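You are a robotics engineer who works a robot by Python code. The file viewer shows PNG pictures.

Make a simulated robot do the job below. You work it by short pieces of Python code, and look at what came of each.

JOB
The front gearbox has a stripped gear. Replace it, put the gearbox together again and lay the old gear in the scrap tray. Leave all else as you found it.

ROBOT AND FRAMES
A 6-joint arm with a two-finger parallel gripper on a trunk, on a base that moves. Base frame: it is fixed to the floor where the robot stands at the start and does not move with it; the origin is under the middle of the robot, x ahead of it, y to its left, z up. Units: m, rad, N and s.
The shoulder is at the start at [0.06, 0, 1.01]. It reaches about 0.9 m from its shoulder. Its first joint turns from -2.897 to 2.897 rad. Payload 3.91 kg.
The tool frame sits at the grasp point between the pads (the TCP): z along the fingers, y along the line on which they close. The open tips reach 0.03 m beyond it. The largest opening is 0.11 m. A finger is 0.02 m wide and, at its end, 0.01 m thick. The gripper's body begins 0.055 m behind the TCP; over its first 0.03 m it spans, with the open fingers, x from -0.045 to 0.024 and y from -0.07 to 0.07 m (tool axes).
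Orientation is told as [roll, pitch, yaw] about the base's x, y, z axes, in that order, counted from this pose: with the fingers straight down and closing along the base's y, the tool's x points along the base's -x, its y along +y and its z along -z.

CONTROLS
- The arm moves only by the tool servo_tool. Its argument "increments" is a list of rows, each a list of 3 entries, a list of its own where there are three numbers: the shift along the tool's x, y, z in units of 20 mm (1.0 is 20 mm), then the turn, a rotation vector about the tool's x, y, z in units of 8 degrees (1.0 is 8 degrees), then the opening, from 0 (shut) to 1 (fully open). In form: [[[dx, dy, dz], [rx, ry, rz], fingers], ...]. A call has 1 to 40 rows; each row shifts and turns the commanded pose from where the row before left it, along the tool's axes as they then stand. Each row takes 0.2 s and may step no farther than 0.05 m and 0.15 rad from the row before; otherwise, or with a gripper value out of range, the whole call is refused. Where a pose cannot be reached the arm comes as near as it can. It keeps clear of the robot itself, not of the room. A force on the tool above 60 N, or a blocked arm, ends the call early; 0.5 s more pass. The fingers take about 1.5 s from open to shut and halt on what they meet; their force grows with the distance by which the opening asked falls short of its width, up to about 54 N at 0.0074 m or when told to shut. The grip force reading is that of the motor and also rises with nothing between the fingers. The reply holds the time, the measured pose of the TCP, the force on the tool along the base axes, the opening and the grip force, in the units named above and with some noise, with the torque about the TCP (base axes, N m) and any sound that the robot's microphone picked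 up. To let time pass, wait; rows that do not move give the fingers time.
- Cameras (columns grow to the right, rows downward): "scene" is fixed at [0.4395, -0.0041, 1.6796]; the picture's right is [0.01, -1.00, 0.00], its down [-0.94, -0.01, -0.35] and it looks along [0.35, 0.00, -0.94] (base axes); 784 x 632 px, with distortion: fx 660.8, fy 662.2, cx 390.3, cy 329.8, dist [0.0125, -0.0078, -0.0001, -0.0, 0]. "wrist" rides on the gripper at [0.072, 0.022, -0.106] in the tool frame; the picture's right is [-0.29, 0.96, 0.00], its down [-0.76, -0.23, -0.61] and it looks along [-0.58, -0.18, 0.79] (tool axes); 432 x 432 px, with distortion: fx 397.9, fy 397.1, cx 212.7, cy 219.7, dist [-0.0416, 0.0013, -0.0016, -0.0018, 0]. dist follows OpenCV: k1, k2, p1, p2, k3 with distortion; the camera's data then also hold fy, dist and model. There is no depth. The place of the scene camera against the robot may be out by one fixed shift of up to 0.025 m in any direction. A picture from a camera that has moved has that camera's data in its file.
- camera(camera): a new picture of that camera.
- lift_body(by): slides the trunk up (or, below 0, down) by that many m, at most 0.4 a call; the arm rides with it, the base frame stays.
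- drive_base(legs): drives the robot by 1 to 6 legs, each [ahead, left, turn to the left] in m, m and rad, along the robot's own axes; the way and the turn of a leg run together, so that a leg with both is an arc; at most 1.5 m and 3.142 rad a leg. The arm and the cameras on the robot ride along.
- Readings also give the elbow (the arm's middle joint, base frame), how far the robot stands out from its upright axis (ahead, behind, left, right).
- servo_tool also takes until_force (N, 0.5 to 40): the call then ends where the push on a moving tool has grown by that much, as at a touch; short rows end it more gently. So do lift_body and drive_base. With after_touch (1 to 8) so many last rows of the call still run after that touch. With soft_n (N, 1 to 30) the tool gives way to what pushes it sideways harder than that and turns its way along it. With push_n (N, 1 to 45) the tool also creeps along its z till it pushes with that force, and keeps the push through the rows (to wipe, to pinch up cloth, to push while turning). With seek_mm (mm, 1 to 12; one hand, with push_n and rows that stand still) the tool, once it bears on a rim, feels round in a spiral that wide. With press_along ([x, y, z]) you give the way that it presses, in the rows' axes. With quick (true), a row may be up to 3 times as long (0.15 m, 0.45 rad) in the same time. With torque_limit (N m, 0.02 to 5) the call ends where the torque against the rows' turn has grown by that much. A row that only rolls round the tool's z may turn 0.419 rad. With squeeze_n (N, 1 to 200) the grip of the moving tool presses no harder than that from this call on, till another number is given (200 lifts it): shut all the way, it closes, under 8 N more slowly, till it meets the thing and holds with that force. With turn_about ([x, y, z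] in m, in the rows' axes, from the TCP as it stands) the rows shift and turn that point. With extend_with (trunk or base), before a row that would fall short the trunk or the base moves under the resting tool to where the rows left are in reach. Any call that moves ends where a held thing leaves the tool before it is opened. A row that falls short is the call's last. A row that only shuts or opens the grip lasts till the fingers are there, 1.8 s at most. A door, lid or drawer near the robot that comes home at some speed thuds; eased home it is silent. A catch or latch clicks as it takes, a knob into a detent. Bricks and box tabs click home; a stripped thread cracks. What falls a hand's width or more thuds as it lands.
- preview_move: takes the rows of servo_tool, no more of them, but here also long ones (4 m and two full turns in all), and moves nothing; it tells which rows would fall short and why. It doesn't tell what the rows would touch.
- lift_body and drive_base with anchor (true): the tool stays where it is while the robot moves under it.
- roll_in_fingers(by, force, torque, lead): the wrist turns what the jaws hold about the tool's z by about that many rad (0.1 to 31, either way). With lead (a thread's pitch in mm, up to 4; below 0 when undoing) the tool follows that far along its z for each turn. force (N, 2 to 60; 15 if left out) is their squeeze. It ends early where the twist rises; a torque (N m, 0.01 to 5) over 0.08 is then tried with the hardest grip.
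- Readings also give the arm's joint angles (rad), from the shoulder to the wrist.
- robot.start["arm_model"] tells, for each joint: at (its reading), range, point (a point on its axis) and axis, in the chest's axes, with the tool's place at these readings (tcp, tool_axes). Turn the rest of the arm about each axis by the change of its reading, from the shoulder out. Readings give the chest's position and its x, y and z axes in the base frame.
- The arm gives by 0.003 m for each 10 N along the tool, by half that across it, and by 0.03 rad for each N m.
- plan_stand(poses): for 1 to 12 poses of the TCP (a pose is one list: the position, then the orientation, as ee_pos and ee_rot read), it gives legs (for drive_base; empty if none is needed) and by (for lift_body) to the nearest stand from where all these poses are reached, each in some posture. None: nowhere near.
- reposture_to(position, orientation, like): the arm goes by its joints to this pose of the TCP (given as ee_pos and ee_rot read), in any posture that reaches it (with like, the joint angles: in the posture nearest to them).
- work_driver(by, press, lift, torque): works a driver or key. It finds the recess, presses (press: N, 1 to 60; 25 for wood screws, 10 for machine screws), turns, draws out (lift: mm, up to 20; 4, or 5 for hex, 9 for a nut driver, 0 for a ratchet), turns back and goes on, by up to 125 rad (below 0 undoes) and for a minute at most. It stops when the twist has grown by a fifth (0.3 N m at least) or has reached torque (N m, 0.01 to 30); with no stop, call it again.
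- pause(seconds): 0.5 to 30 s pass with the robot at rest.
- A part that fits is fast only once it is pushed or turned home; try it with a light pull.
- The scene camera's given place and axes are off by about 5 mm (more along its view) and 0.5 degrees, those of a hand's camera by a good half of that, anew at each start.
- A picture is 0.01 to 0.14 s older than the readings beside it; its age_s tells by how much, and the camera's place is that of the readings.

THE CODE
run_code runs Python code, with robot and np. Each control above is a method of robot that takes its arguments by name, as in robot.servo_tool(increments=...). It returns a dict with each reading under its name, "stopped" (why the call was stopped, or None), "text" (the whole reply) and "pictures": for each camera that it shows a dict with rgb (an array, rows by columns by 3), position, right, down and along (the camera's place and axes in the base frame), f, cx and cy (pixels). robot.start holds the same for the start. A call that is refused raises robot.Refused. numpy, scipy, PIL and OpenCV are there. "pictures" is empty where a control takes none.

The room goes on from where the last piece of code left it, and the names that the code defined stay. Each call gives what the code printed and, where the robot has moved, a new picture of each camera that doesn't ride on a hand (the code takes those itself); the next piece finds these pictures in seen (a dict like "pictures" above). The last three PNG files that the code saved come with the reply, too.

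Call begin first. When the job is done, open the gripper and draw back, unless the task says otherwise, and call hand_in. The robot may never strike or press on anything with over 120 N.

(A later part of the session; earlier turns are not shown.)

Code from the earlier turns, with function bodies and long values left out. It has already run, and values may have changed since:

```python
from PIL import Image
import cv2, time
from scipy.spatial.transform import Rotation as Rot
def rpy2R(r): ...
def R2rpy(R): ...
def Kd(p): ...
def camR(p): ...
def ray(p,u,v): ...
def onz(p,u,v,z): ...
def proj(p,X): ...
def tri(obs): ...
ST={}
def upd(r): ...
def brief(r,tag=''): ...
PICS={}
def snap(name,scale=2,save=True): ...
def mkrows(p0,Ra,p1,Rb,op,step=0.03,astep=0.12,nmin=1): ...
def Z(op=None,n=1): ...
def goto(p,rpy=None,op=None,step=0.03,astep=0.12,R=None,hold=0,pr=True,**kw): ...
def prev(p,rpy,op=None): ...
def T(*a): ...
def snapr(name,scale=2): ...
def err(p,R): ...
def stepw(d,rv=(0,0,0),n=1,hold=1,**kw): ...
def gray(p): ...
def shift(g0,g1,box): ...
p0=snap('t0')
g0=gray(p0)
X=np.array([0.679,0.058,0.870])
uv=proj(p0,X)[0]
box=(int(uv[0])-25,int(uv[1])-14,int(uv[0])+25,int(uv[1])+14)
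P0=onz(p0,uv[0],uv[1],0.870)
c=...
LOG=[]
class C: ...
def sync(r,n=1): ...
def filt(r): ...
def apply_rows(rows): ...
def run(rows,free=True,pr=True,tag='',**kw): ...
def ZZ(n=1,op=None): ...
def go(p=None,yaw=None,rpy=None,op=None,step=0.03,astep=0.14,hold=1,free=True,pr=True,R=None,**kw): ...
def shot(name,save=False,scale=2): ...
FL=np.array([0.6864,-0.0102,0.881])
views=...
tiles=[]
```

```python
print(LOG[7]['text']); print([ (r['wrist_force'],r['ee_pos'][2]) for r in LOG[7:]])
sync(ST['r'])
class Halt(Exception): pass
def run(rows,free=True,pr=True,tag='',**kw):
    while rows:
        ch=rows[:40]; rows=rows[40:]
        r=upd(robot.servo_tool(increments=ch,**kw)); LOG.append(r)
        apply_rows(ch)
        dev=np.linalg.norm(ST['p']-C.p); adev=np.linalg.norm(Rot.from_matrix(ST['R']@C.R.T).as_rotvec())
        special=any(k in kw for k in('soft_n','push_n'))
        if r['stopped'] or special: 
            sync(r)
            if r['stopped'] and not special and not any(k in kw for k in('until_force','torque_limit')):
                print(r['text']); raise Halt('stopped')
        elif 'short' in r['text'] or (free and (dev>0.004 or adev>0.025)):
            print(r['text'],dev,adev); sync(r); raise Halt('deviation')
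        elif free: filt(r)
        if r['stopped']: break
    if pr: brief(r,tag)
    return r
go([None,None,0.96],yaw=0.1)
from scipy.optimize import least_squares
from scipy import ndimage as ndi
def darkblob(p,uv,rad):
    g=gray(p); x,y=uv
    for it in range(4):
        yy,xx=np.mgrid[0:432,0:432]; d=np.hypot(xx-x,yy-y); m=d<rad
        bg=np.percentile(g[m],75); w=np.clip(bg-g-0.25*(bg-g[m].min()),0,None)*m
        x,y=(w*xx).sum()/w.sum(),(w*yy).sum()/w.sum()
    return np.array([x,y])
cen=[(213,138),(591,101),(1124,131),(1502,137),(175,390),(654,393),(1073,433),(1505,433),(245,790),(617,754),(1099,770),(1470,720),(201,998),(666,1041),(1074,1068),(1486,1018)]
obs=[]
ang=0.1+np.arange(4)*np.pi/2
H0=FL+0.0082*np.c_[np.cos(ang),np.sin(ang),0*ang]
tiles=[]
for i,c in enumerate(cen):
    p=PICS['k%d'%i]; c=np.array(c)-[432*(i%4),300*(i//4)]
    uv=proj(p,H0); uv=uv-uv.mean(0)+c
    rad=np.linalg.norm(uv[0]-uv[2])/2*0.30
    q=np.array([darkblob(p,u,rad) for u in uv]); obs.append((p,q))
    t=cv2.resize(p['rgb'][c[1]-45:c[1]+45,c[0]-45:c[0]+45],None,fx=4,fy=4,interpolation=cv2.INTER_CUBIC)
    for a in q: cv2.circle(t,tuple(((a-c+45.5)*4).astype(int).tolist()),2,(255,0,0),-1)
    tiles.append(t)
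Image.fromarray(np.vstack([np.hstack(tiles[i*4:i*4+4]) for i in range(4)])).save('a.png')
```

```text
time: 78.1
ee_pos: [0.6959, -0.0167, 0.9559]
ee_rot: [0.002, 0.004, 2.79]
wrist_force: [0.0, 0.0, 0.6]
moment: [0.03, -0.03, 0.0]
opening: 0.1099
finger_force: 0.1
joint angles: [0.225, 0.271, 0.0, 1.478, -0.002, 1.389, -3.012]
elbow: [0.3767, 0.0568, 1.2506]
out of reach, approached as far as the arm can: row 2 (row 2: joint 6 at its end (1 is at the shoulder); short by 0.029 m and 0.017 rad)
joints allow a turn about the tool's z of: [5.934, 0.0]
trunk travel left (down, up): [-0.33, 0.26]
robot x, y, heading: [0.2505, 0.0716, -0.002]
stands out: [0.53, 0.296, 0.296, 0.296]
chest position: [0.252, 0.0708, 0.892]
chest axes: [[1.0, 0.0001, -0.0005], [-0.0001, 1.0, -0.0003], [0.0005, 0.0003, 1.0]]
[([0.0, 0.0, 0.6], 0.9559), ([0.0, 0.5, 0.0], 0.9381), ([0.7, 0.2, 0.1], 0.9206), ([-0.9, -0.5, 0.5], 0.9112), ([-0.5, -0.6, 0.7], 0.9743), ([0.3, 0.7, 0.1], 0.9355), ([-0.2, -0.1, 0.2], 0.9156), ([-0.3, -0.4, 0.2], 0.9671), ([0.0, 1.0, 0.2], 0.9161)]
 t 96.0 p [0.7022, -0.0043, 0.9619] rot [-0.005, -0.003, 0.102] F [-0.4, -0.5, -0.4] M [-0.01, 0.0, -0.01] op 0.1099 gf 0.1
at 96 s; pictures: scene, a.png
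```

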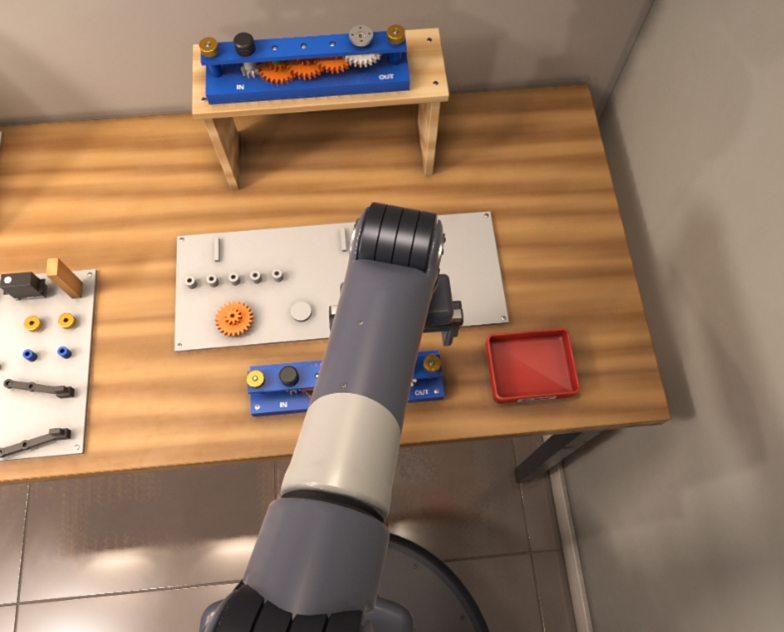

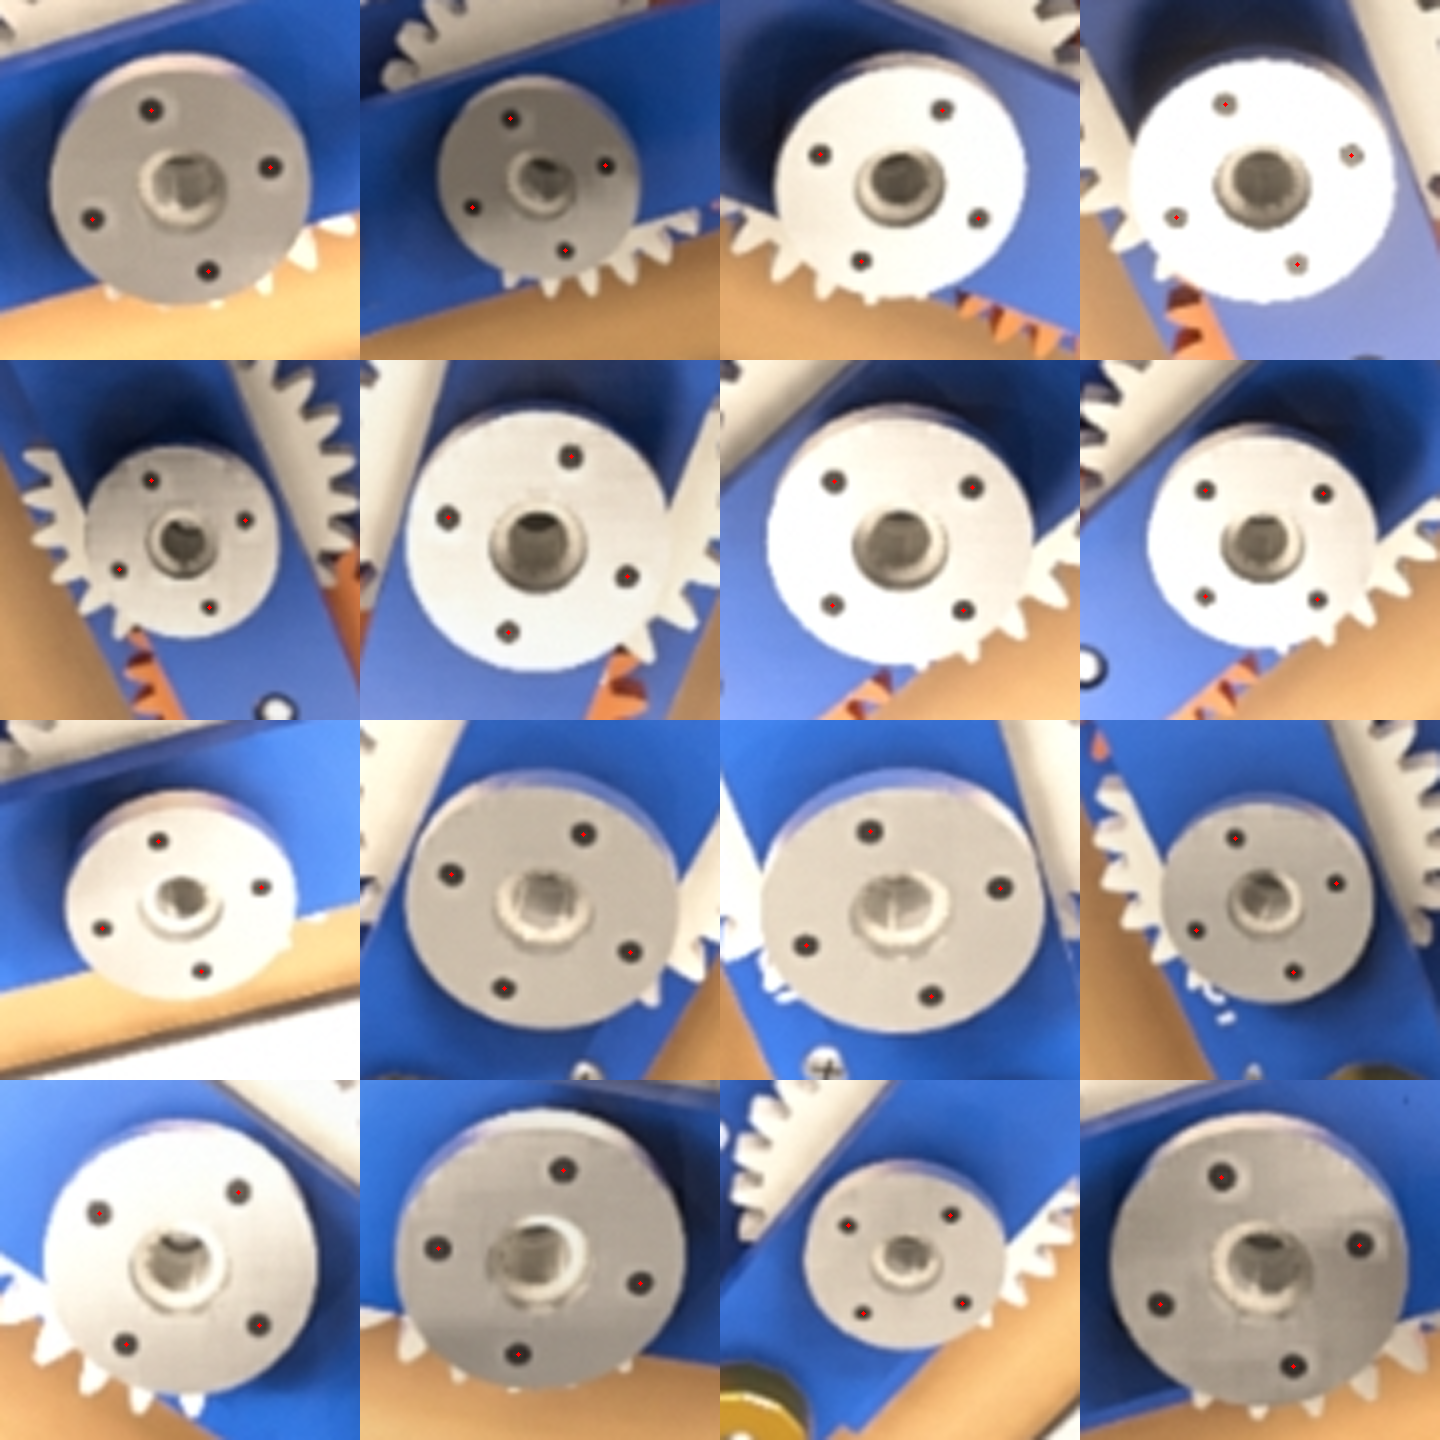

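```python
# nominal mount
Ms=[];ts=[]
for i in range(16):
    p=PICS['k%d'%i]; Rt=rpy2R(p['r']['ee_rot']); Ms.append(Rt.T@camR(p)); ts.append(Rt.T@(p['position']-np.array(p['r']['ee_pos'])))
Mn=Rot.from_matrix(Ms).mean().as_matrix(); tn=np.mean(ts,0); print(tn,np.std(ts,0),Mn.T)
def toolpose(p):
    Rt=camR(p)@Mn.T; return np.array(p['position'])-Rt@tn, Rt
K,D=Kd(PICS['k0'])
def projc(o,Rc,X):
    Xc=(np.atleast_2d(X)-o)@Rc; x=Xc[:,0]/Xc[:,2];y=Xc[:,1]/Xc[:,2];r2=x*x+y*y;k=1+D[0]*r2+D[1]*r2*r2
    xd=x*k+2*D[2]*x*y+D[3]*(r2+2*x*x); yd=y*k+D[2]*(r2+2*y*y)+2*D[3]*x*y
    return np.c_[K[0,0]*xd+K[0,2],K[1,1]*yd+K[1,2]]
TP=[toolpose(p) for p,q in obs]
def res(x):
    dt=x[:3]*1e-3;dr=x[3:6]*1e-3;c=x[6:9];rad=x[9];a=x[10]+np.arange(4)*np.pi/2
    H=c+rad*np.c_[np.cos(a),np.sin(a),0*a]; out=[x[:3]/3,x[3:6]/5]
    M=Rot.from_rotvec(dr).as_matrix()@Mn
    for i,(p,q) in enumerate(obs):
        e=x[11+6*i:17+6*i]; pt=TP[i][0]+e[:3]*1e-3; Rt=Rot.from_rotvec(e[3:]*1e-3).as_matrix()@TP[i][1]
        out+= [((projc(pt+Rt@(tn+dt),Rt@M,H)-q)/0.15).ravel(), e[:3]/0.55,e[3:]/1.5]
    return np.concatenate(out)
x0=np.r_[np.zeros(6),FL,0.0082,0.1,np.zeros(6*len(obs))]
S=least_squares(res,x0,x_scale='jac'); cov=np.linalg.inv(S.jac.T@S.jac)
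print(S.x[:11].round(5),np.sqrt(np.diag(cov))[:11].round(5),2*S.cost,len(S.fun)-len(x0))
print(S.x[11:].reshape(-1,6).round(1))
```

```text
[ 0.07235991  0.02162857 -0.10671191] [0.00070359 0.00086374 0.00085275] [[-2.90576511e-01  9.56851638e-01  4.82895087e-04]
 [-7.59596592e-01 -2.30367183e-01 -6.08230203e-01]
 [-5.81874823e-01 -1.77104216e-01  7.93760535e-01]]
[-0.37097  1.30421  0.63349  4.12325 -4.89728 -0.78387  0.68822 -0.01056
  0.88158  0.01004  0.11012] [6.35160e-01 5.40660e-01 2.98176e+00 2.47022e+00 2.48431e+00 4.20435e+00
 1.50000e-04 1.50000e-04 3.13000e-03 6.00000e-05 4.37000e-03] 57.64511666482559 123
[[ 0.   1.4 -0.2  0.6 -0.1  0.1]
 [ 1.1  0.   0.2 -0.  -0.9  0.2]
 [-0.   0.3  0.1  0.2  0.   0. ]
 [ 0.7 -0.3 -0.5 -0.  -0.2 -0.8]
 [ 0.6 -0.3  0.3 -0.2 -0.6 -0.1]
 [-0.8  0.1 -0.2  0.   0.4  0. ]
 [-0.1 -0.   0.5  0.   0.3 -0.5]
 [-0.1 -0.8 -0.2 -0.4 -0.1  0.4]
 [-0.3 -1.  -0.2 -0.5  0.2 -0.2]
 [-0.  -0.2  0.4 -0.2  0.1  0.4]
 [-0.1 -0.1  0.5 -0.2 -0.1 -0.4]
 [-0.1  0.5 -0.2  0.4 -0.1 -0.3]
 [-0.4  0.1 -0.3  0.   0.1 -0.1]
 [ 0.1  0.1  0.4  0.   0.2  0.5]
 [-0.   0.6 -0.3  0.3  0.2  0.1]
 [-0.4 -0.5 -0.4 -0.3  0.1  0.6]]
at 96 s; pictures: none, as the robot has not moved
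```

```python
dt=S.x[:3]*1e-3; M=Rot.from_rotvec(S.x[3:6]*1e-3).as_matrix()@Mn
tips=np.array([[0.01,-0.055,0.03],[-0.01,-0.055,0.03],[0.01,0.055,0.03],[-0.01,0.055,0.03]])
uv=projc(tn+dt,M,tips); print(uv, projc(tn,Mn,tips))
avg=np.mean([PICS['k%d'%i]['rgb'].astype(float) for i in (0,1,2,8,9,12,13,14,15)],0).astype(np.uint8)
def zoom(img,c,h,k):
    x0,y0=int(c[0]-h),int(c[1]-h)
    pad=cv2.copyMakeBorder(img,200,200,200,200,cv2.BORDER_CONSTANT)
    t=cv2.resize(pad[y0+200:y0+200+2*h,x0+200:x0+200+2*h],None,fx=k,fy=k,interpolation=cv2.INTER_CUBIC)
    f=lambda a:tuple(np.round((np.array(a)-[x0,y0]+0.5)*k-0.5).astype(int).tolist())
    return t,f,(x0,y0)
ts_=[]
for c in [(80,190),(360,117)]:
    t,f,o=zoom(avg,c,40,10); print(o)
    for a in uv: cv2.circle(t,f(a),3,(255,0,0),-1)
    ts_.append(t)
Image.fromarray(np.hstack(ts_)).save('a.png')
```

```text
[[ 71.5084836  172.57336896]
 [ 94.64667309 211.13717   ]
 [352.57454497  94.86989646]
 [357.18116044 144.25644819]] [[ 74.62597048 174.33236385]
 [ 97.47665297 212.79743542]
 [354.71921576  96.47547907]
 [359.24681693 145.57742582]]
(40, 150)
(320, 77)
at 96 s; pictures: a.png
```

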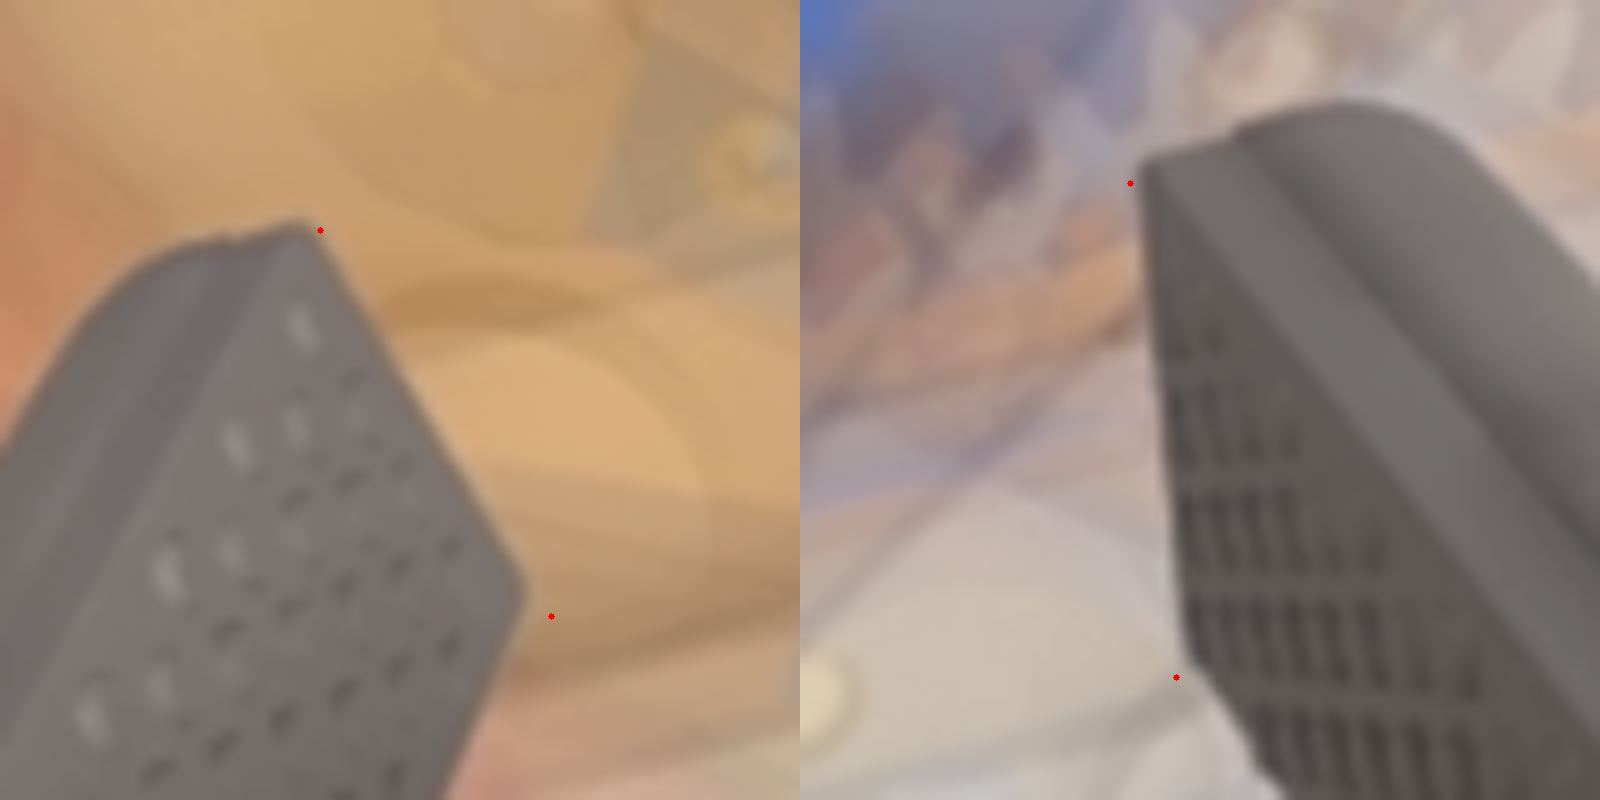

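```python
def toolpose(p):
    Rt=camR(p)@Mn.T; pt=np.array(p['position'])-Rt@tn
    if 'r' in p:
        R2=rpy2R(p['r']['ee_rot']); Rt=Rot.from_matrix([Rt,R2]).mean().as_matrix(); pt=(pt+np.array(p['r']['ee_pos']))/2
    return pt,Rt
tn=np.array([0.0722,0.0218,-0.1064])
def nonblue(p,uv,rad):
    I=p['rgb'].astype(float); x,y=uv
    yy,xx=np.mgrid[0:432,0:432]
    b=(I[...,2]-I[...,0])/(I[...,2]+I[...,0]+20)
    for it in range(4):
        d=np.hypot(xx-x,yy-y); m=d<rad; ring=(d>=rad)&(d<rad+2)
        if ring.sum()==0: return None
        bg=np.median(b[ring]); 
        if bg<0.15 or (b[ring]<0.5*bg).mean()>0.02: 
            if it==3: return None
        w=np.clip((bg-b)/max(bg,0.1)-0.3,0,0.3)*m
        if w.sum()<1: return None
        x,y=(w*xx).sum()/w.sum(),(w*yy).sum()/w.sum()
    return np.array([x,y])
U=np.array([-np.sin(0.102),np.cos(0.102),0]); V=np.array([np.cos(0.102),np.sin(0.102),0])
cO=S.x[6:9].copy()
feat={'sOF':np.array([0.6695,-0.0598,0.838])}
feat['sOB']=feat['sOF']+V*0.046
for i in (1,2,3): feat['a%d'%(4-i)]=np.r_[(cO+U*0.034*i)[:2],0.8705]
names=['k%d'%i for i in range(16)]+['w1','w2','w3','t0']
O2=[];tiles=[]
for vi,n in enumerate(names):
    p=PICS[n]; pt,Rt=toolpose(p)
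    for k,X in feat.items():
        uv=projc(pt+Rt@(tn+dt),Rt@M,X)[0]
        if not(10<uv[0]<422 and 10<uv[1]<280): continue
        dist=((X-pt-Rt@tn)@(Rt@M))[2]
        q=nonblue(p,uv,398/dist*0.0046)
        if q is None or np.linalg.norm(q-uv)>6: continue
        O2.append((vi,k,q)); t,f,o=zoom(p['rgb'],q,14,5); cv2.circle(t,f(q),2,(255,0,0),-1); cv2.putText(t,n+k,(2,12),0,0.45,(255,255,0)); tiles.append(t)
while len(tiles)%10: tiles.append(tiles[0]*0)
Image.fromarray(np.vstack([np.hstack(tiles[i:i+10]) for i in range(0,len(tiles),10)])).save('a.png')
```

```text
at 96 s; pictures: a.png
```

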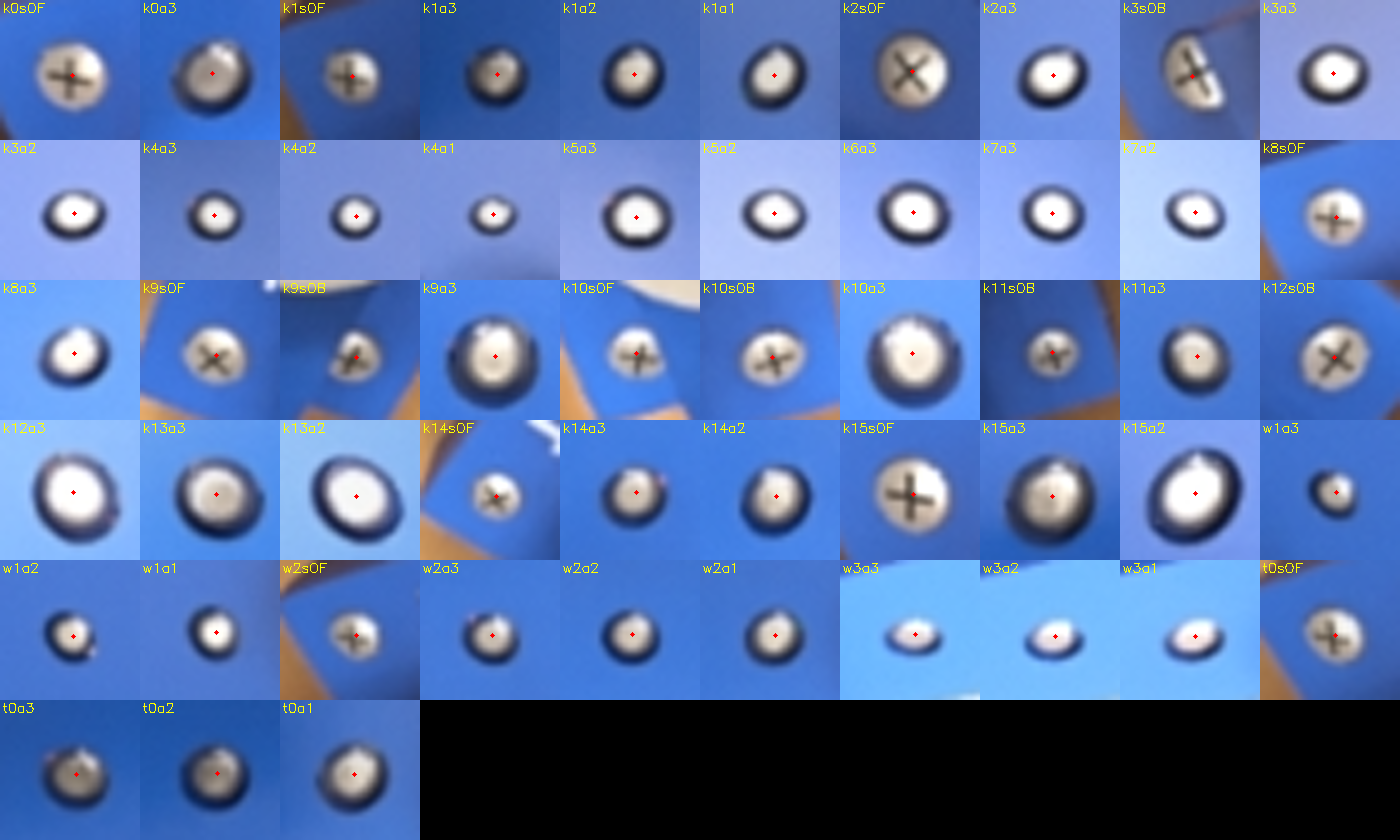

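```python
bad={('k3','sOB'),('k9','sOB'),('k10','sOF')}
O2=[o for o in O2 if (names[o[0]],o[1]) not in bad]
TP=[toolpose(PICS[n]) for n in names]; fk=list(feat)
tipobs=np.array([[70.3,171.3],[92.7,209.1],[353.5,92.6],[358.3,142.1]])
nv=len(names); off=11+3*len(fk)+3
def res(x):
    dt=x[:3]*1e-3;dr=x[3:6]*1e-3;c=x[6:9];rad=x[9];a=x[10]+np.arange(4)*np.pi/2
    H=c+rad*np.c_[np.cos(a),np.sin(a),0*a]; out=[x[:3]/3,x[3:6]/5]
    M=Rot.from_rotvec(dr).as_matrix()@Mn
    F=x[11:11+3*len(fk)].reshape(-1,3); tz=x[off-3:off]
    tp=tips+np.sign(tips)*tz*1e-3
    out+=[((projc(tn+dt,M,tp)-tipobs)/0.4).ravel(),tz/[0.5,0.3,0.6]]
    cams=[]
    for i in range(nv):
        e=x[off+6*i:off+6+6*i]; pt=TP[i][0]+e[:3]*1e-3; Rt=Rot.from_rotvec(e[3:]*1e-3).as_matrix()@TP[i][1]
        cams.append((pt+Rt@(tn+dt),Rt@M)); sg=0.4 if i<16 else 0.6
        out+=[e[:3]/sg,e[3:]/1.2]
        if i<16: out.append(((projc(*cams[i],H)-obs[i][1])/0.12).ravel())
    for vi,k,q in O2: out.append((projc(*cams[vi],F[fk.index(k)])[0]-q)/0.35)
    return np.concatenate(out)
x0=np.r_[S.x[:11],np.ravel([feat[k] for k in fk]),0,0,0,np.zeros(6*nv)]
S2=least_squares(res,x0,x_scale='jac'); cov=np.linalg.inv(S2.jac.T@S2.jac); sd=np.sqrt(np.diag(cov))
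np.set_printoptions(suppress=True,linewidth=160)
print(S2.x[:11].round(5),sd[:11].round(5),2*S2.cost,len(S2.fun)-len(x0))
print(dict(zip(fk,S2.x[11:off-3].reshape(-1,3).round(4))),S2.x[off-3:off])
print(S2.x[off:].reshape(-1,6).round(1))
TC=tn+S2.x[:3]*1e-3; MC=Rot.from_rotvec(S2.x[3:6]*1e-3).as_matrix()@Mn
```

```text
[-0.88181  1.07797 -0.17544  4.2349  -4.38973 -1.25607  0.68829 -0.01028  0.88328  0.00997  0.1106 ] [0.32363 0.26058 0.70591 1.23247 1.48746 1.39241 0.0001  0.0001  0.00063 0.00003 0.00154] 93.54251442381579 216
{'sOF': array([ 0.6698, -0.0598,  0.8375]), 'sOB': array([ 0.7172, -0.0547,  0.8376]), 'a3': array([0.6845, 0.024 , 0.8709]), 'a2': array([0.6807, 0.058 , 0.8709]), 'a1': array([0.677 , 0.092 , 0.8709])} [-0.12001356  0.47190068 -0.05325503]
[[-0.   0.6 -0.4  0.7 -0.1 -0.3]
 [ 0.6 -0.3  0.1 -0.3 -0.6  0.1]
 [ 0.2  0.4  0.3  0.4  0.1 -0. ]
 [ 0.3 -0.4 -0.5 -0.2 -0.1 -0.5]
 [ 0.3  0.2  0.3  0.4 -0.4  0.1]
 [-0.2 -0.1 -0.1 -0.1  0.3  0. ]
 [-0.2  0.4  0.3  0.1  0.2 -0.4]
 [ 0.1 -0.6 -0.2 -0.5 -0.1  0.3]
 [ 0.2 -0.5 -0.  -0.2  0.1 -0.3]
 [-0.1 -0.1  0.1 -0.2 -0.   0.5]
 [-0.4  0.4  0.1 -0.2  0.  -0.6]
 [ 0.1  0.5 -0.2  0.5 -0.1 -0.1]
 [-0.2  0.1 -0.5  0.1 -0.   0.4]
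 [ 0.1 -0.5  0.5 -0.2  0.1 -0. ]
 [ 0.2  0.5 -0.3  0.4 -0.1  0.4]
 [-0.6 -0.3  0.2 -0.5 -0.1  0.6]
 [-0.6 -0.5  0.1 -0.4  0.4 -0.1]
 [-0.3 -0.3  0.1 -0.2  0.2 -0.2]
 [-0.4  0.1 -0.4  0.2  0.2 -0.1]
 [ 0.3  0.1  0.5 -0.2  0.  -0.2]]
at 96 s; pictures: none, as the robot has not moved
```

```python
YAW=0.110
U=np.array([-np.sin(YAW),np.cos(YAW),0]); V=np.array([np.cos(YAW),np.sin(YAW),0])
G0=np.array([0.6807,0.0579,0.0])
def G(u,v=0,z=0): return G0+U*u+V*v+[0,0,z]
def toG(X): d=np.array(X)-G0; return np.array([d@U,d@V,d[2]])
def cam(p):
    if 'cam' in p: return p['cam']
    pt,Rt=toolpose(p); return pt+Rt@TC,Rt@MC
for i,n in enumerate(names):
    e=S2.x[off+6*i:off+6+6*i]; pt=TP[i][0]+e[:3]*1e-3; Rt=Rot.from_rotvec(e[3:]*1e-3).as_matrix()@TP[i][1]
    PICS[n]['cam']=(pt+Rt@TC,Rt@MC)
def P(p,X): return projc(*cam(p),X)
def rayc(p,uv):
    o,Rc=cam(p); x=cv2.undistortPoints(np.array([[uv]],float),K,D)[0,0]; r=Rc@[x[0],x[1],1.]; return o,r/np.linalg.norm(r)
def atz(p,uv,z):
    o,r=rayc(p,uv); return o+r*(z-o[2])/r[2]
def tric(obs):
    A=np.zeros((3,3));b=np.zeros(3);rs=[]
    for p,uv in obs:
        o,r=rayc(p,uv);Mx=np.eye(3)-np.outer(r,r);A+=Mx;b+=Mx@o;rs.append((o,Mx))
    X=np.linalg.solve(A,b); return X,[round(float(np.linalg.norm(Mx@(X-o)))*1000,1) for o,Mx in rs]
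def ortho(p,c,z,h=0.03,n=600,grid=0.005,w=None):
    # top view, as the scene camera sees it (up = V, right = -U), on the plane z
    w=w or h; m=int(n*w/h); a=(np.arange(n)+0.5-n/2)*2*h/n; b=(np.arange(m)+0.5-m/2)*2*h/n
    X=np.r_[c[:2],z]-a[:,None,None]*V-b[None,:,None]*U
    uv=P(p,X.reshape(-1,3)).reshape(n,m,2).astype(np.float32)
    t=cv2.remap(p['rgb'],uv[...,0],uv[...,1],cv2.INTER_CUBIC)
    if grid:
        for g in np.arange(-int(w/grid),int(w/grid)+1)*grid:
            for g2 in np.arange(-int(h/grid),int(h/grid)+1)*grid:
                cv2.circle(t,(int(round(m/2+g*n/2/h-0.5)),int(round(n/2+g2*n/2/h-0.5))),3 if abs(g)+abs(g2)<1e-9 else 1,(255,0,0) if abs(g)+abs(g2)<1e-9 else (0,255,0),-1)
    return t
def save(name,*rows):
    rows=[np.hstack(r) if isinstance(r,(list,tuple)) else r for r in rows]; W=max(r.shape[1] for r in rows)
    Image.fromarray(np.vstack([np.pad(r,((0,0),(0,W-r.shape[1]),(0,0))) for r in rows])).save(name+'.png')
go(G(0.09,0,0.94),yaw=YAW,hold=2); shot('i1')
go(G(0.09,0,0.94),yaw=YAW+1.57,hold=2); shot('i2')
go(G(0.09,0,0.94),yaw=YAW-1.57,hold=2); shot('i3')
go(G(0.09,-0.04,0.92),rpy=[0,-0.5,YAW],hold=2,pr=False)
go(G(0.09,-0.04,0.893),rpy=[0,-0.6,YAW],hold=2); shot('i4')
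go(G(-0.085,-0.04,0.893),rpy=[0,-0.6,YAW],hold=2); shot('i5')
go(G(-0.085,-0.03,0.95),yaw=YAW)
up=lambda n,k=3:cv2.resize(PICS[n]['rgb'][::-1,::-1][150:].copy(),None,fx=k,fy=k,interpolation=cv2.INTER_CUBIC)
save('a',[PICS[n]['rgb'] for n in('i1','i2','i3')]); save('b',up('i4')); save('c',up('i5'))
```

```text
t 97.7 p [0.6698, 0.1483, 0.9407] rot [-0.002, -0.004, 0.107] F [-0.3, 0.3, 0.3] M [-0.01, -0.02, 0.01] op 0.1099 gf 0.1  
 t 100.8 p [0.6703, 0.1479, 0.9408] rot [0.001, 0.003, 1.677] F [0.0, -0.5, 0.2] M [-0.02, 0.01, 0.01] op 0.1099 gf 0.1  
 t 106.1 p [0.6703, 0.1475, 0.939] rot [0.004, -0.001, -1.457] F [-0.7, 0.2, 0.4] M [0.03, 0.01, -0.05] op 0.1099 gf 0.0  
 t 109.8 p [0.6304, 0.1421, 0.8946] rot [-0.002, -0.603, 0.113] F [-0.4, -0.4, -0.4] M [0.01, 0.01, 0.0] op 0.1099 gf 0.0  
 t 111.7 p [0.651, -0.0307, 0.8935] rot [0.002, -0.601, 0.114] F [0.2, -0.5, -1.2] M [0.0, 0.01, 0.03] op 0.1099 gf 0.1  
 t 113.0 p [0.661, -0.0303, 0.9511] rot [-0.004, -0.001, 0.114] F [0.4, -0.9, -0.3] M [0.02, 0.01, 0.03] op 0.1099 gf 0.1
at 113 s; pictures: scene, a.png, b.png, c.png
```

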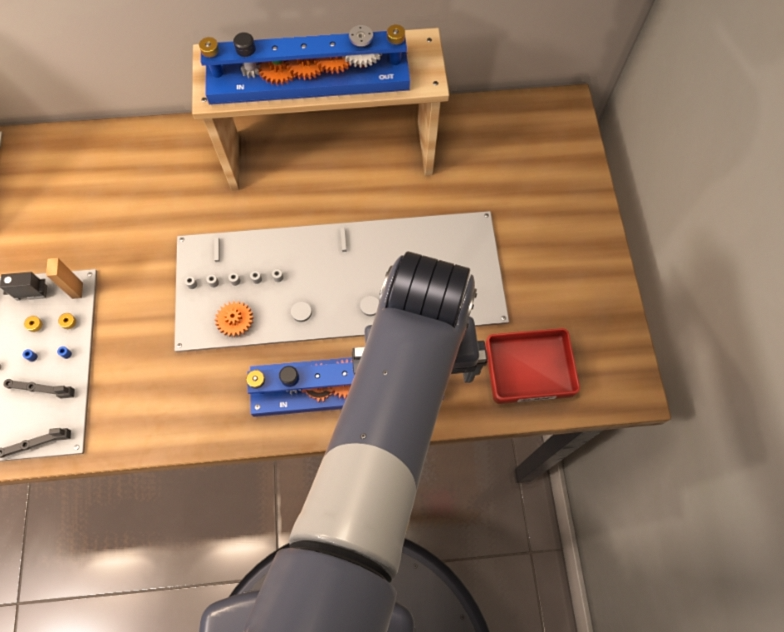

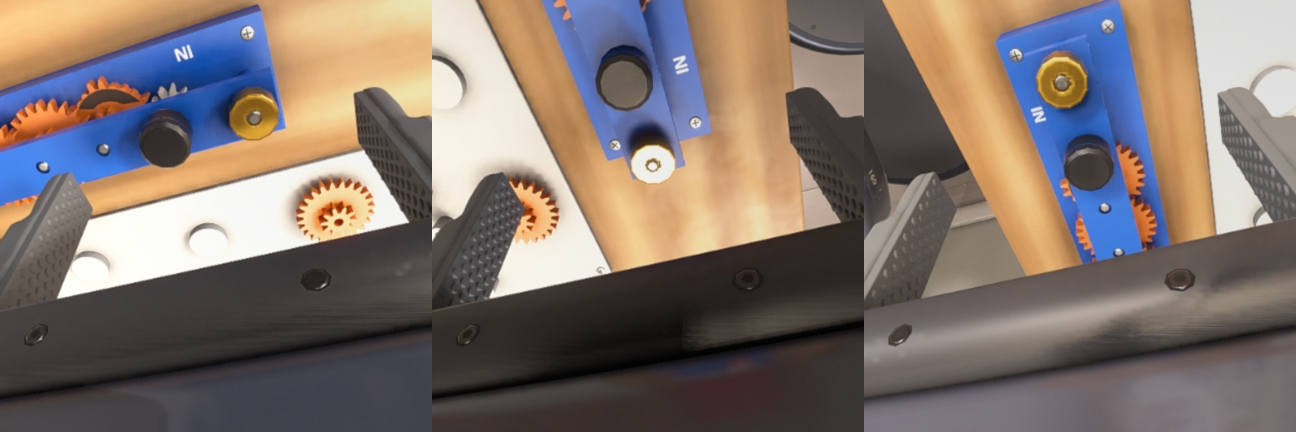

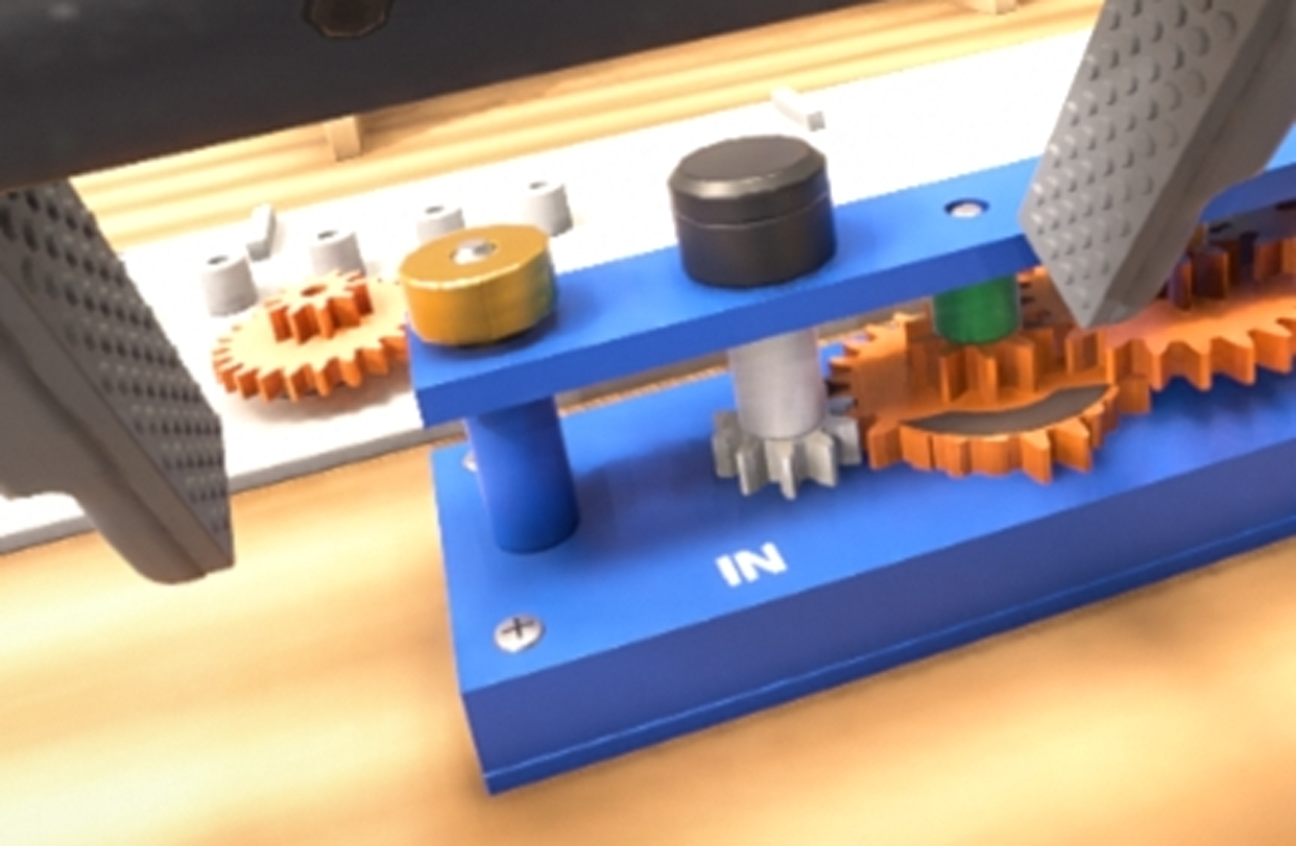

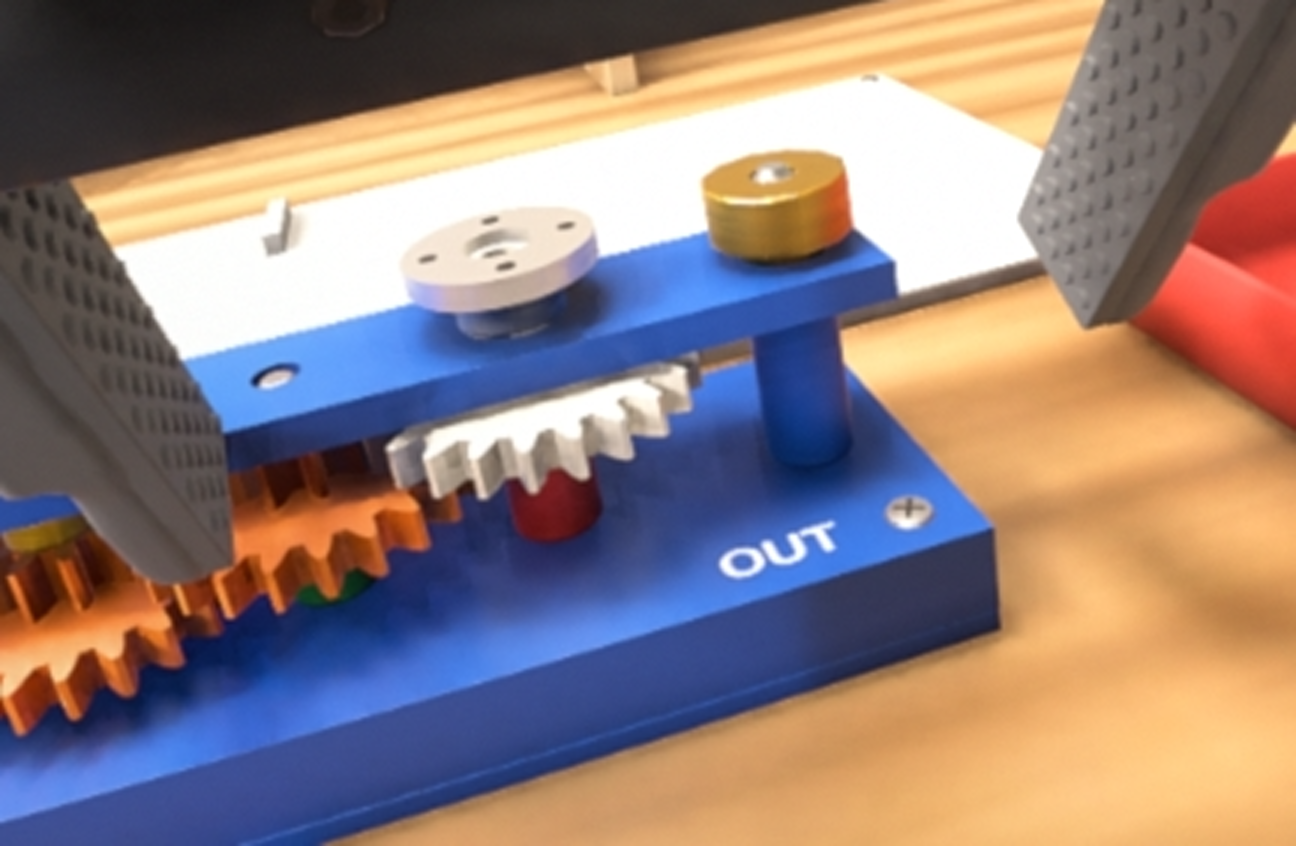

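```python
def unf(X,Y,k=3): return np.array([431-((X+0.5)/k-0.5),431-(150+(Y+0.5)/k-0.5)])
def atv(p,uv,v):
    o,r=rayc(p,uv); t=(v-toG(o)[1])/(r@V); return toG(o+r*t)
i4=PICS['i4'];i5=PICS['i5']
X,e=tric([(PICS['i1'],(254.5,117)),(PICS['i2'],(653.5-432,165)),(PICS['i3'],(1062-864,82)),(i4,unf(474,249))]);print('studL',toG(X).round(4),e)
X,e=tric([(PICS['i1'],(165.5,144)),(PICS['i2'],(624-432,84)),(PICS['i3'],(1090-864,170)),(i4,unf(748,164))]);print('knob',toG(X).round(4),e)
X,e=tric([(PICS['i1'],(247.5,33)),(PICS['i2'],(695.5-432,122)),(PICS['i3'],(1016-864,55)),(i4,unf(519,631))]);print('screw',toG(X).round(4),e)
X,e=tric([(PICS['k0'],(125,166)),(PICS['k2'],(1037-864,98)),(PICS['k3'],(1461-1296,44)),(PICS['k9'],(582-432,828-600)),(PICS['k12'],(276,1053-900)),(i5,unf(773,172))]);print('studR',toG(X).round(4),e)
for n,xy,v in [('base top corner',(463,692),-0.032),('base bot',(492,794),-0.032),('bridge top corner',(419,390),-0.014),('bridge bot corner',(425,428),-0.014),('nut top front',(478,285),-0.012),('nut bot front',(485,345),-0.012),('knob bot',(760,286),-0.0125),('knob side top',(750,195),-0.0125),('post bot',(537,551),-0.007),('lilac bot',(781,437),-0.007),('pinion bot',(790,497),-0.012),('pinion top',(786,458),-0.012),('green bot',(977,343),-0.007),('small top',(985,368),-0.012),('small bot',(990,405),-0.012),('big top',(1046,449),-0.025),('big bot',(1046,483),-0.025)]:
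    print(n,atv(i4,unf(*xy),v).round(4))
for n,xy,v in [('base top corner',(994,529),-0.032),('bridge top corner',(894,262),-0.014),('bridge bot corner',(896,298),-0.014),('nut top front',(780,201),-0.012),('nut bot front',(780,261),-0.012),('flange top',(505,283),-0.014),('flange bot',(505,309),-0.014),('hub bot',(512,337),-0.008),('white top',(533,457),-0.026),('white bot',(536,495),-0.026),('red bot',(556,541),-0.007)]:
    print(n,atv(i5,unf(*xy),v).round(4))
save('a',[ortho(PICS['i1'],G(0.11),0.8835,0.02,480),ortho(PICS['i3'],G(0.11),0.8835,0.02,480),ortho(PICS['k0'],G(-0.11),0.8835,0.02,480)],[ortho(PICS['i1'],G(0.0684),0.888,0.02,480),ortho(PICS['i2'],G(0.0684),0.888,0.02,480),ortho(PICS['k0'],G(-0.0684),0.8833,0.02,480)])
```

```text
studL [0.1101 0.0004 0.8837] [0.2, 0.5, 0.6, 0.9]
knob [0.0688 0.0006 0.8865] [0.6, 0.4, 0.6, 1.0]
screw [ 0.1159 -0.0233  0.8377] [0.4, 0.4, 0.2, 0.6]
studR [-0.1097  0.      0.8838] [0.4, 0.0, 0.4, 0.5, 0.3, 0.5]
base top corner [ 0.1238 -0.032   0.8377]
base bot [ 0.1238 -0.032   0.8205]
bridge top corner [ 0.1207 -0.014   0.8716]
bridge bot corner [ 0.1212 -0.014   0.866 ]
nut top front [ 0.1101 -0.012   0.8833]
nut bot front [ 0.1109 -0.012   0.8747]
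knob bot [ 0.0723 -0.0125  0.8734]
knob side top [ 0.0718 -0.0125  0.8869]
post bot [ 0.1104 -0.007   0.8379]
lilac bot [ 0.071  -0.007   0.8456]
pinion bot [ 0.0723 -0.012   0.8383]
pinion top [ 0.072  -0.012   0.8451]
green bot [ 0.0378 -0.007   0.8523]
small top [ 0.0393 -0.012   0.8507]
small bot [ 0.0389 -0.012   0.8442]
big top [ 0.0372 -0.025   0.8431]
big bot [ 0.0376 -0.025   0.8375]
base top corner [-0.1247 -0.032   0.8374]
bridge top corner [-0.1216 -0.014   0.8717]
bridge bot corner [-0.1214 -0.014   0.8661]
nut top front [-0.107  -0.012   0.8839]
nut bot front [-0.1058 -0.012   0.8752]
flange top [-0.0681 -0.014   0.8826]
flange bot [-0.0674 -0.014   0.8791]
hub bot [-0.0676 -0.008   0.8722]
white top [-0.0663 -0.026   0.8637]
white bot [-0.0656 -0.026   0.8582]
red bot [-0.0673 -0.007   0.838 ]
at 113 s; pictures: a.png
```

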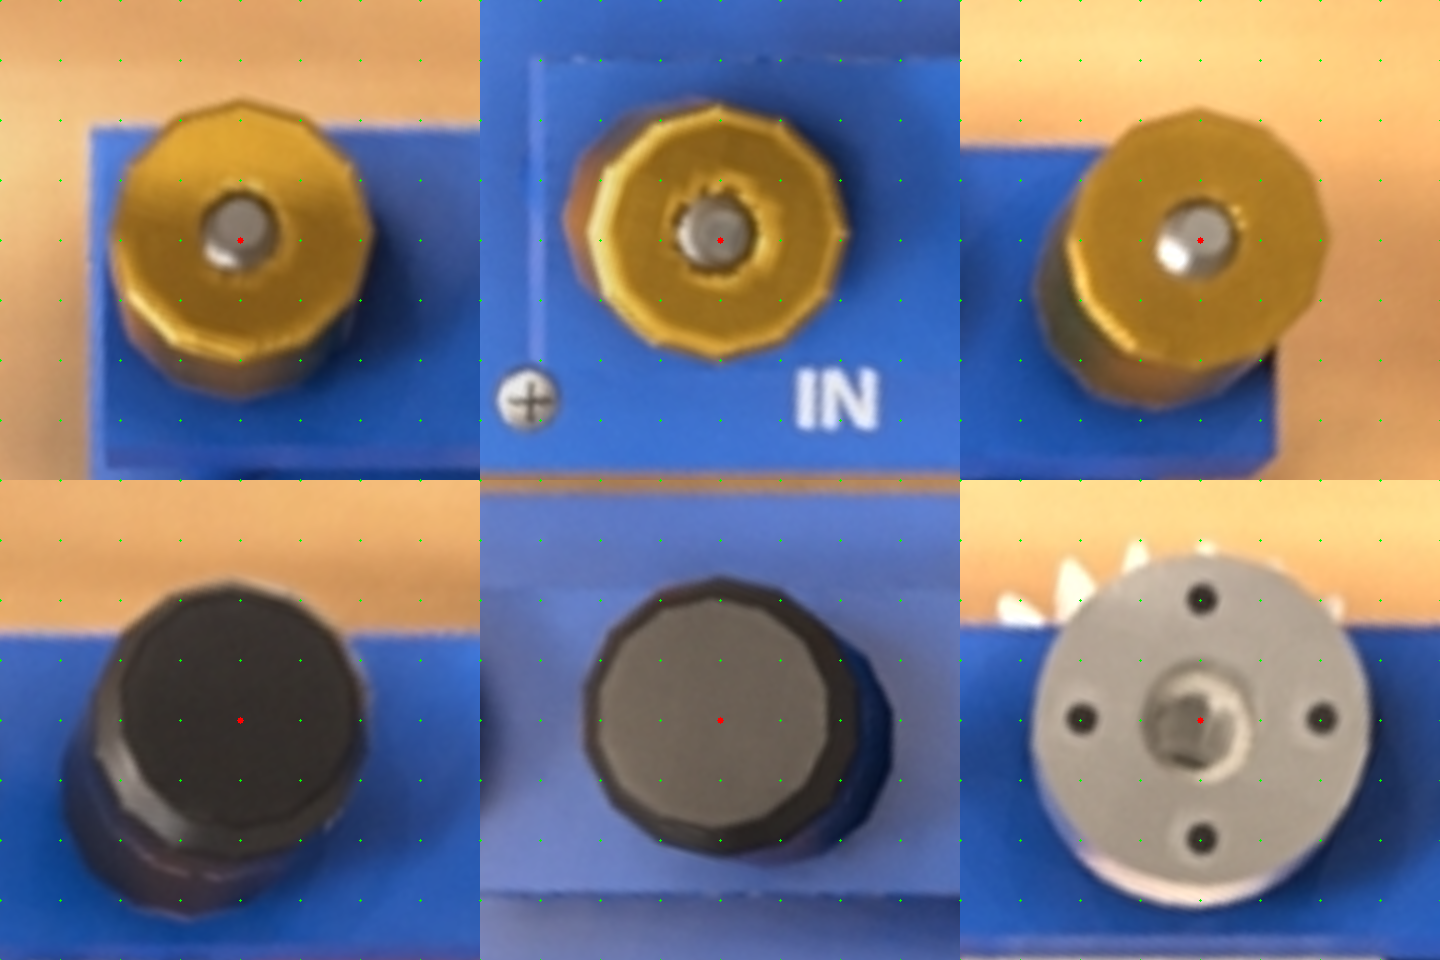

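```python
go(G(-0.085,0.12,0.93),yaw=YAW,hold=2); shot('m1')
go(G(0.03,0.13,0.93),yaw=YAW,hold=2); shot('m2')
go(G(0.15,0.13,0.93),yaw=YAW,hold=2); shot('m3')
go(G(0.15,0.11,0.91),yaw=YAW-1.3,hold=2); shot('m4')
go(G(0.10,0.12,0.93),yaw=YAW+1.3,hold=2); shot('m5')
go(G(0.10,0.05,1.10),yaw=YAW,hold=2); shot('m6')
k2=lambda n:cv2.resize(PICS[n]['rgb'][:300],None,fx=2,fy=2,interpolation=cv2.INTER_CUBIC)
save('a',[k2('m1'),k2('m2')],[k2('m3'),k2('m4')]); save('b',[k2('m5'),k2('m6')])
```

```text
t 114.7 p [0.8088, -0.0123, 0.9309] rot [-0.003, -0.003, 0.114] F [-0.2, -1.3, -0.1] M [-0.02, -0.01, 0.0] op 0.1099 gf 0.0  
 t 116.0 p [0.8065, 0.1022, 0.9302] rot [0.002, -0.001, 0.112] F [0.5, -0.1, 0.0] M [0.01, 0.01, 0.0] op 0.1099 gf 0.0  
 t 117.3 p [0.7927, 0.2218, 0.9293] rot [0.002, -0.001, 0.112] F [0.0, 0.0, 0.0] M [0.02, 0.0, -0.02] op 0.1099 gf 0.0  
 t 120.3 p [0.7739, 0.2189, 0.9111] rot [0.004, 0.0, -1.185] F [0.7, 0.1, -0.4] M [0.0, 0.0, 0.02] op 0.1099 gf 0.1  
 t 124.9 p [0.7895, 0.1712, 0.93] rot [0.001, 0.0, 1.413] F [0.1, 0.1, -0.9] M [-0.02, 0.04, 0.02] op 0.1099 gf 0.1  
 t 127.4 p [0.719, 0.1634, 1.0995] rot [-0.003, -0.003, 0.113] F [-0.4, -0.6, -0.6] M [0.0, -0.03, 0.03] op 0.1099 gf 0.0
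at 127 s; pictures: scene, a.png, b.png
```

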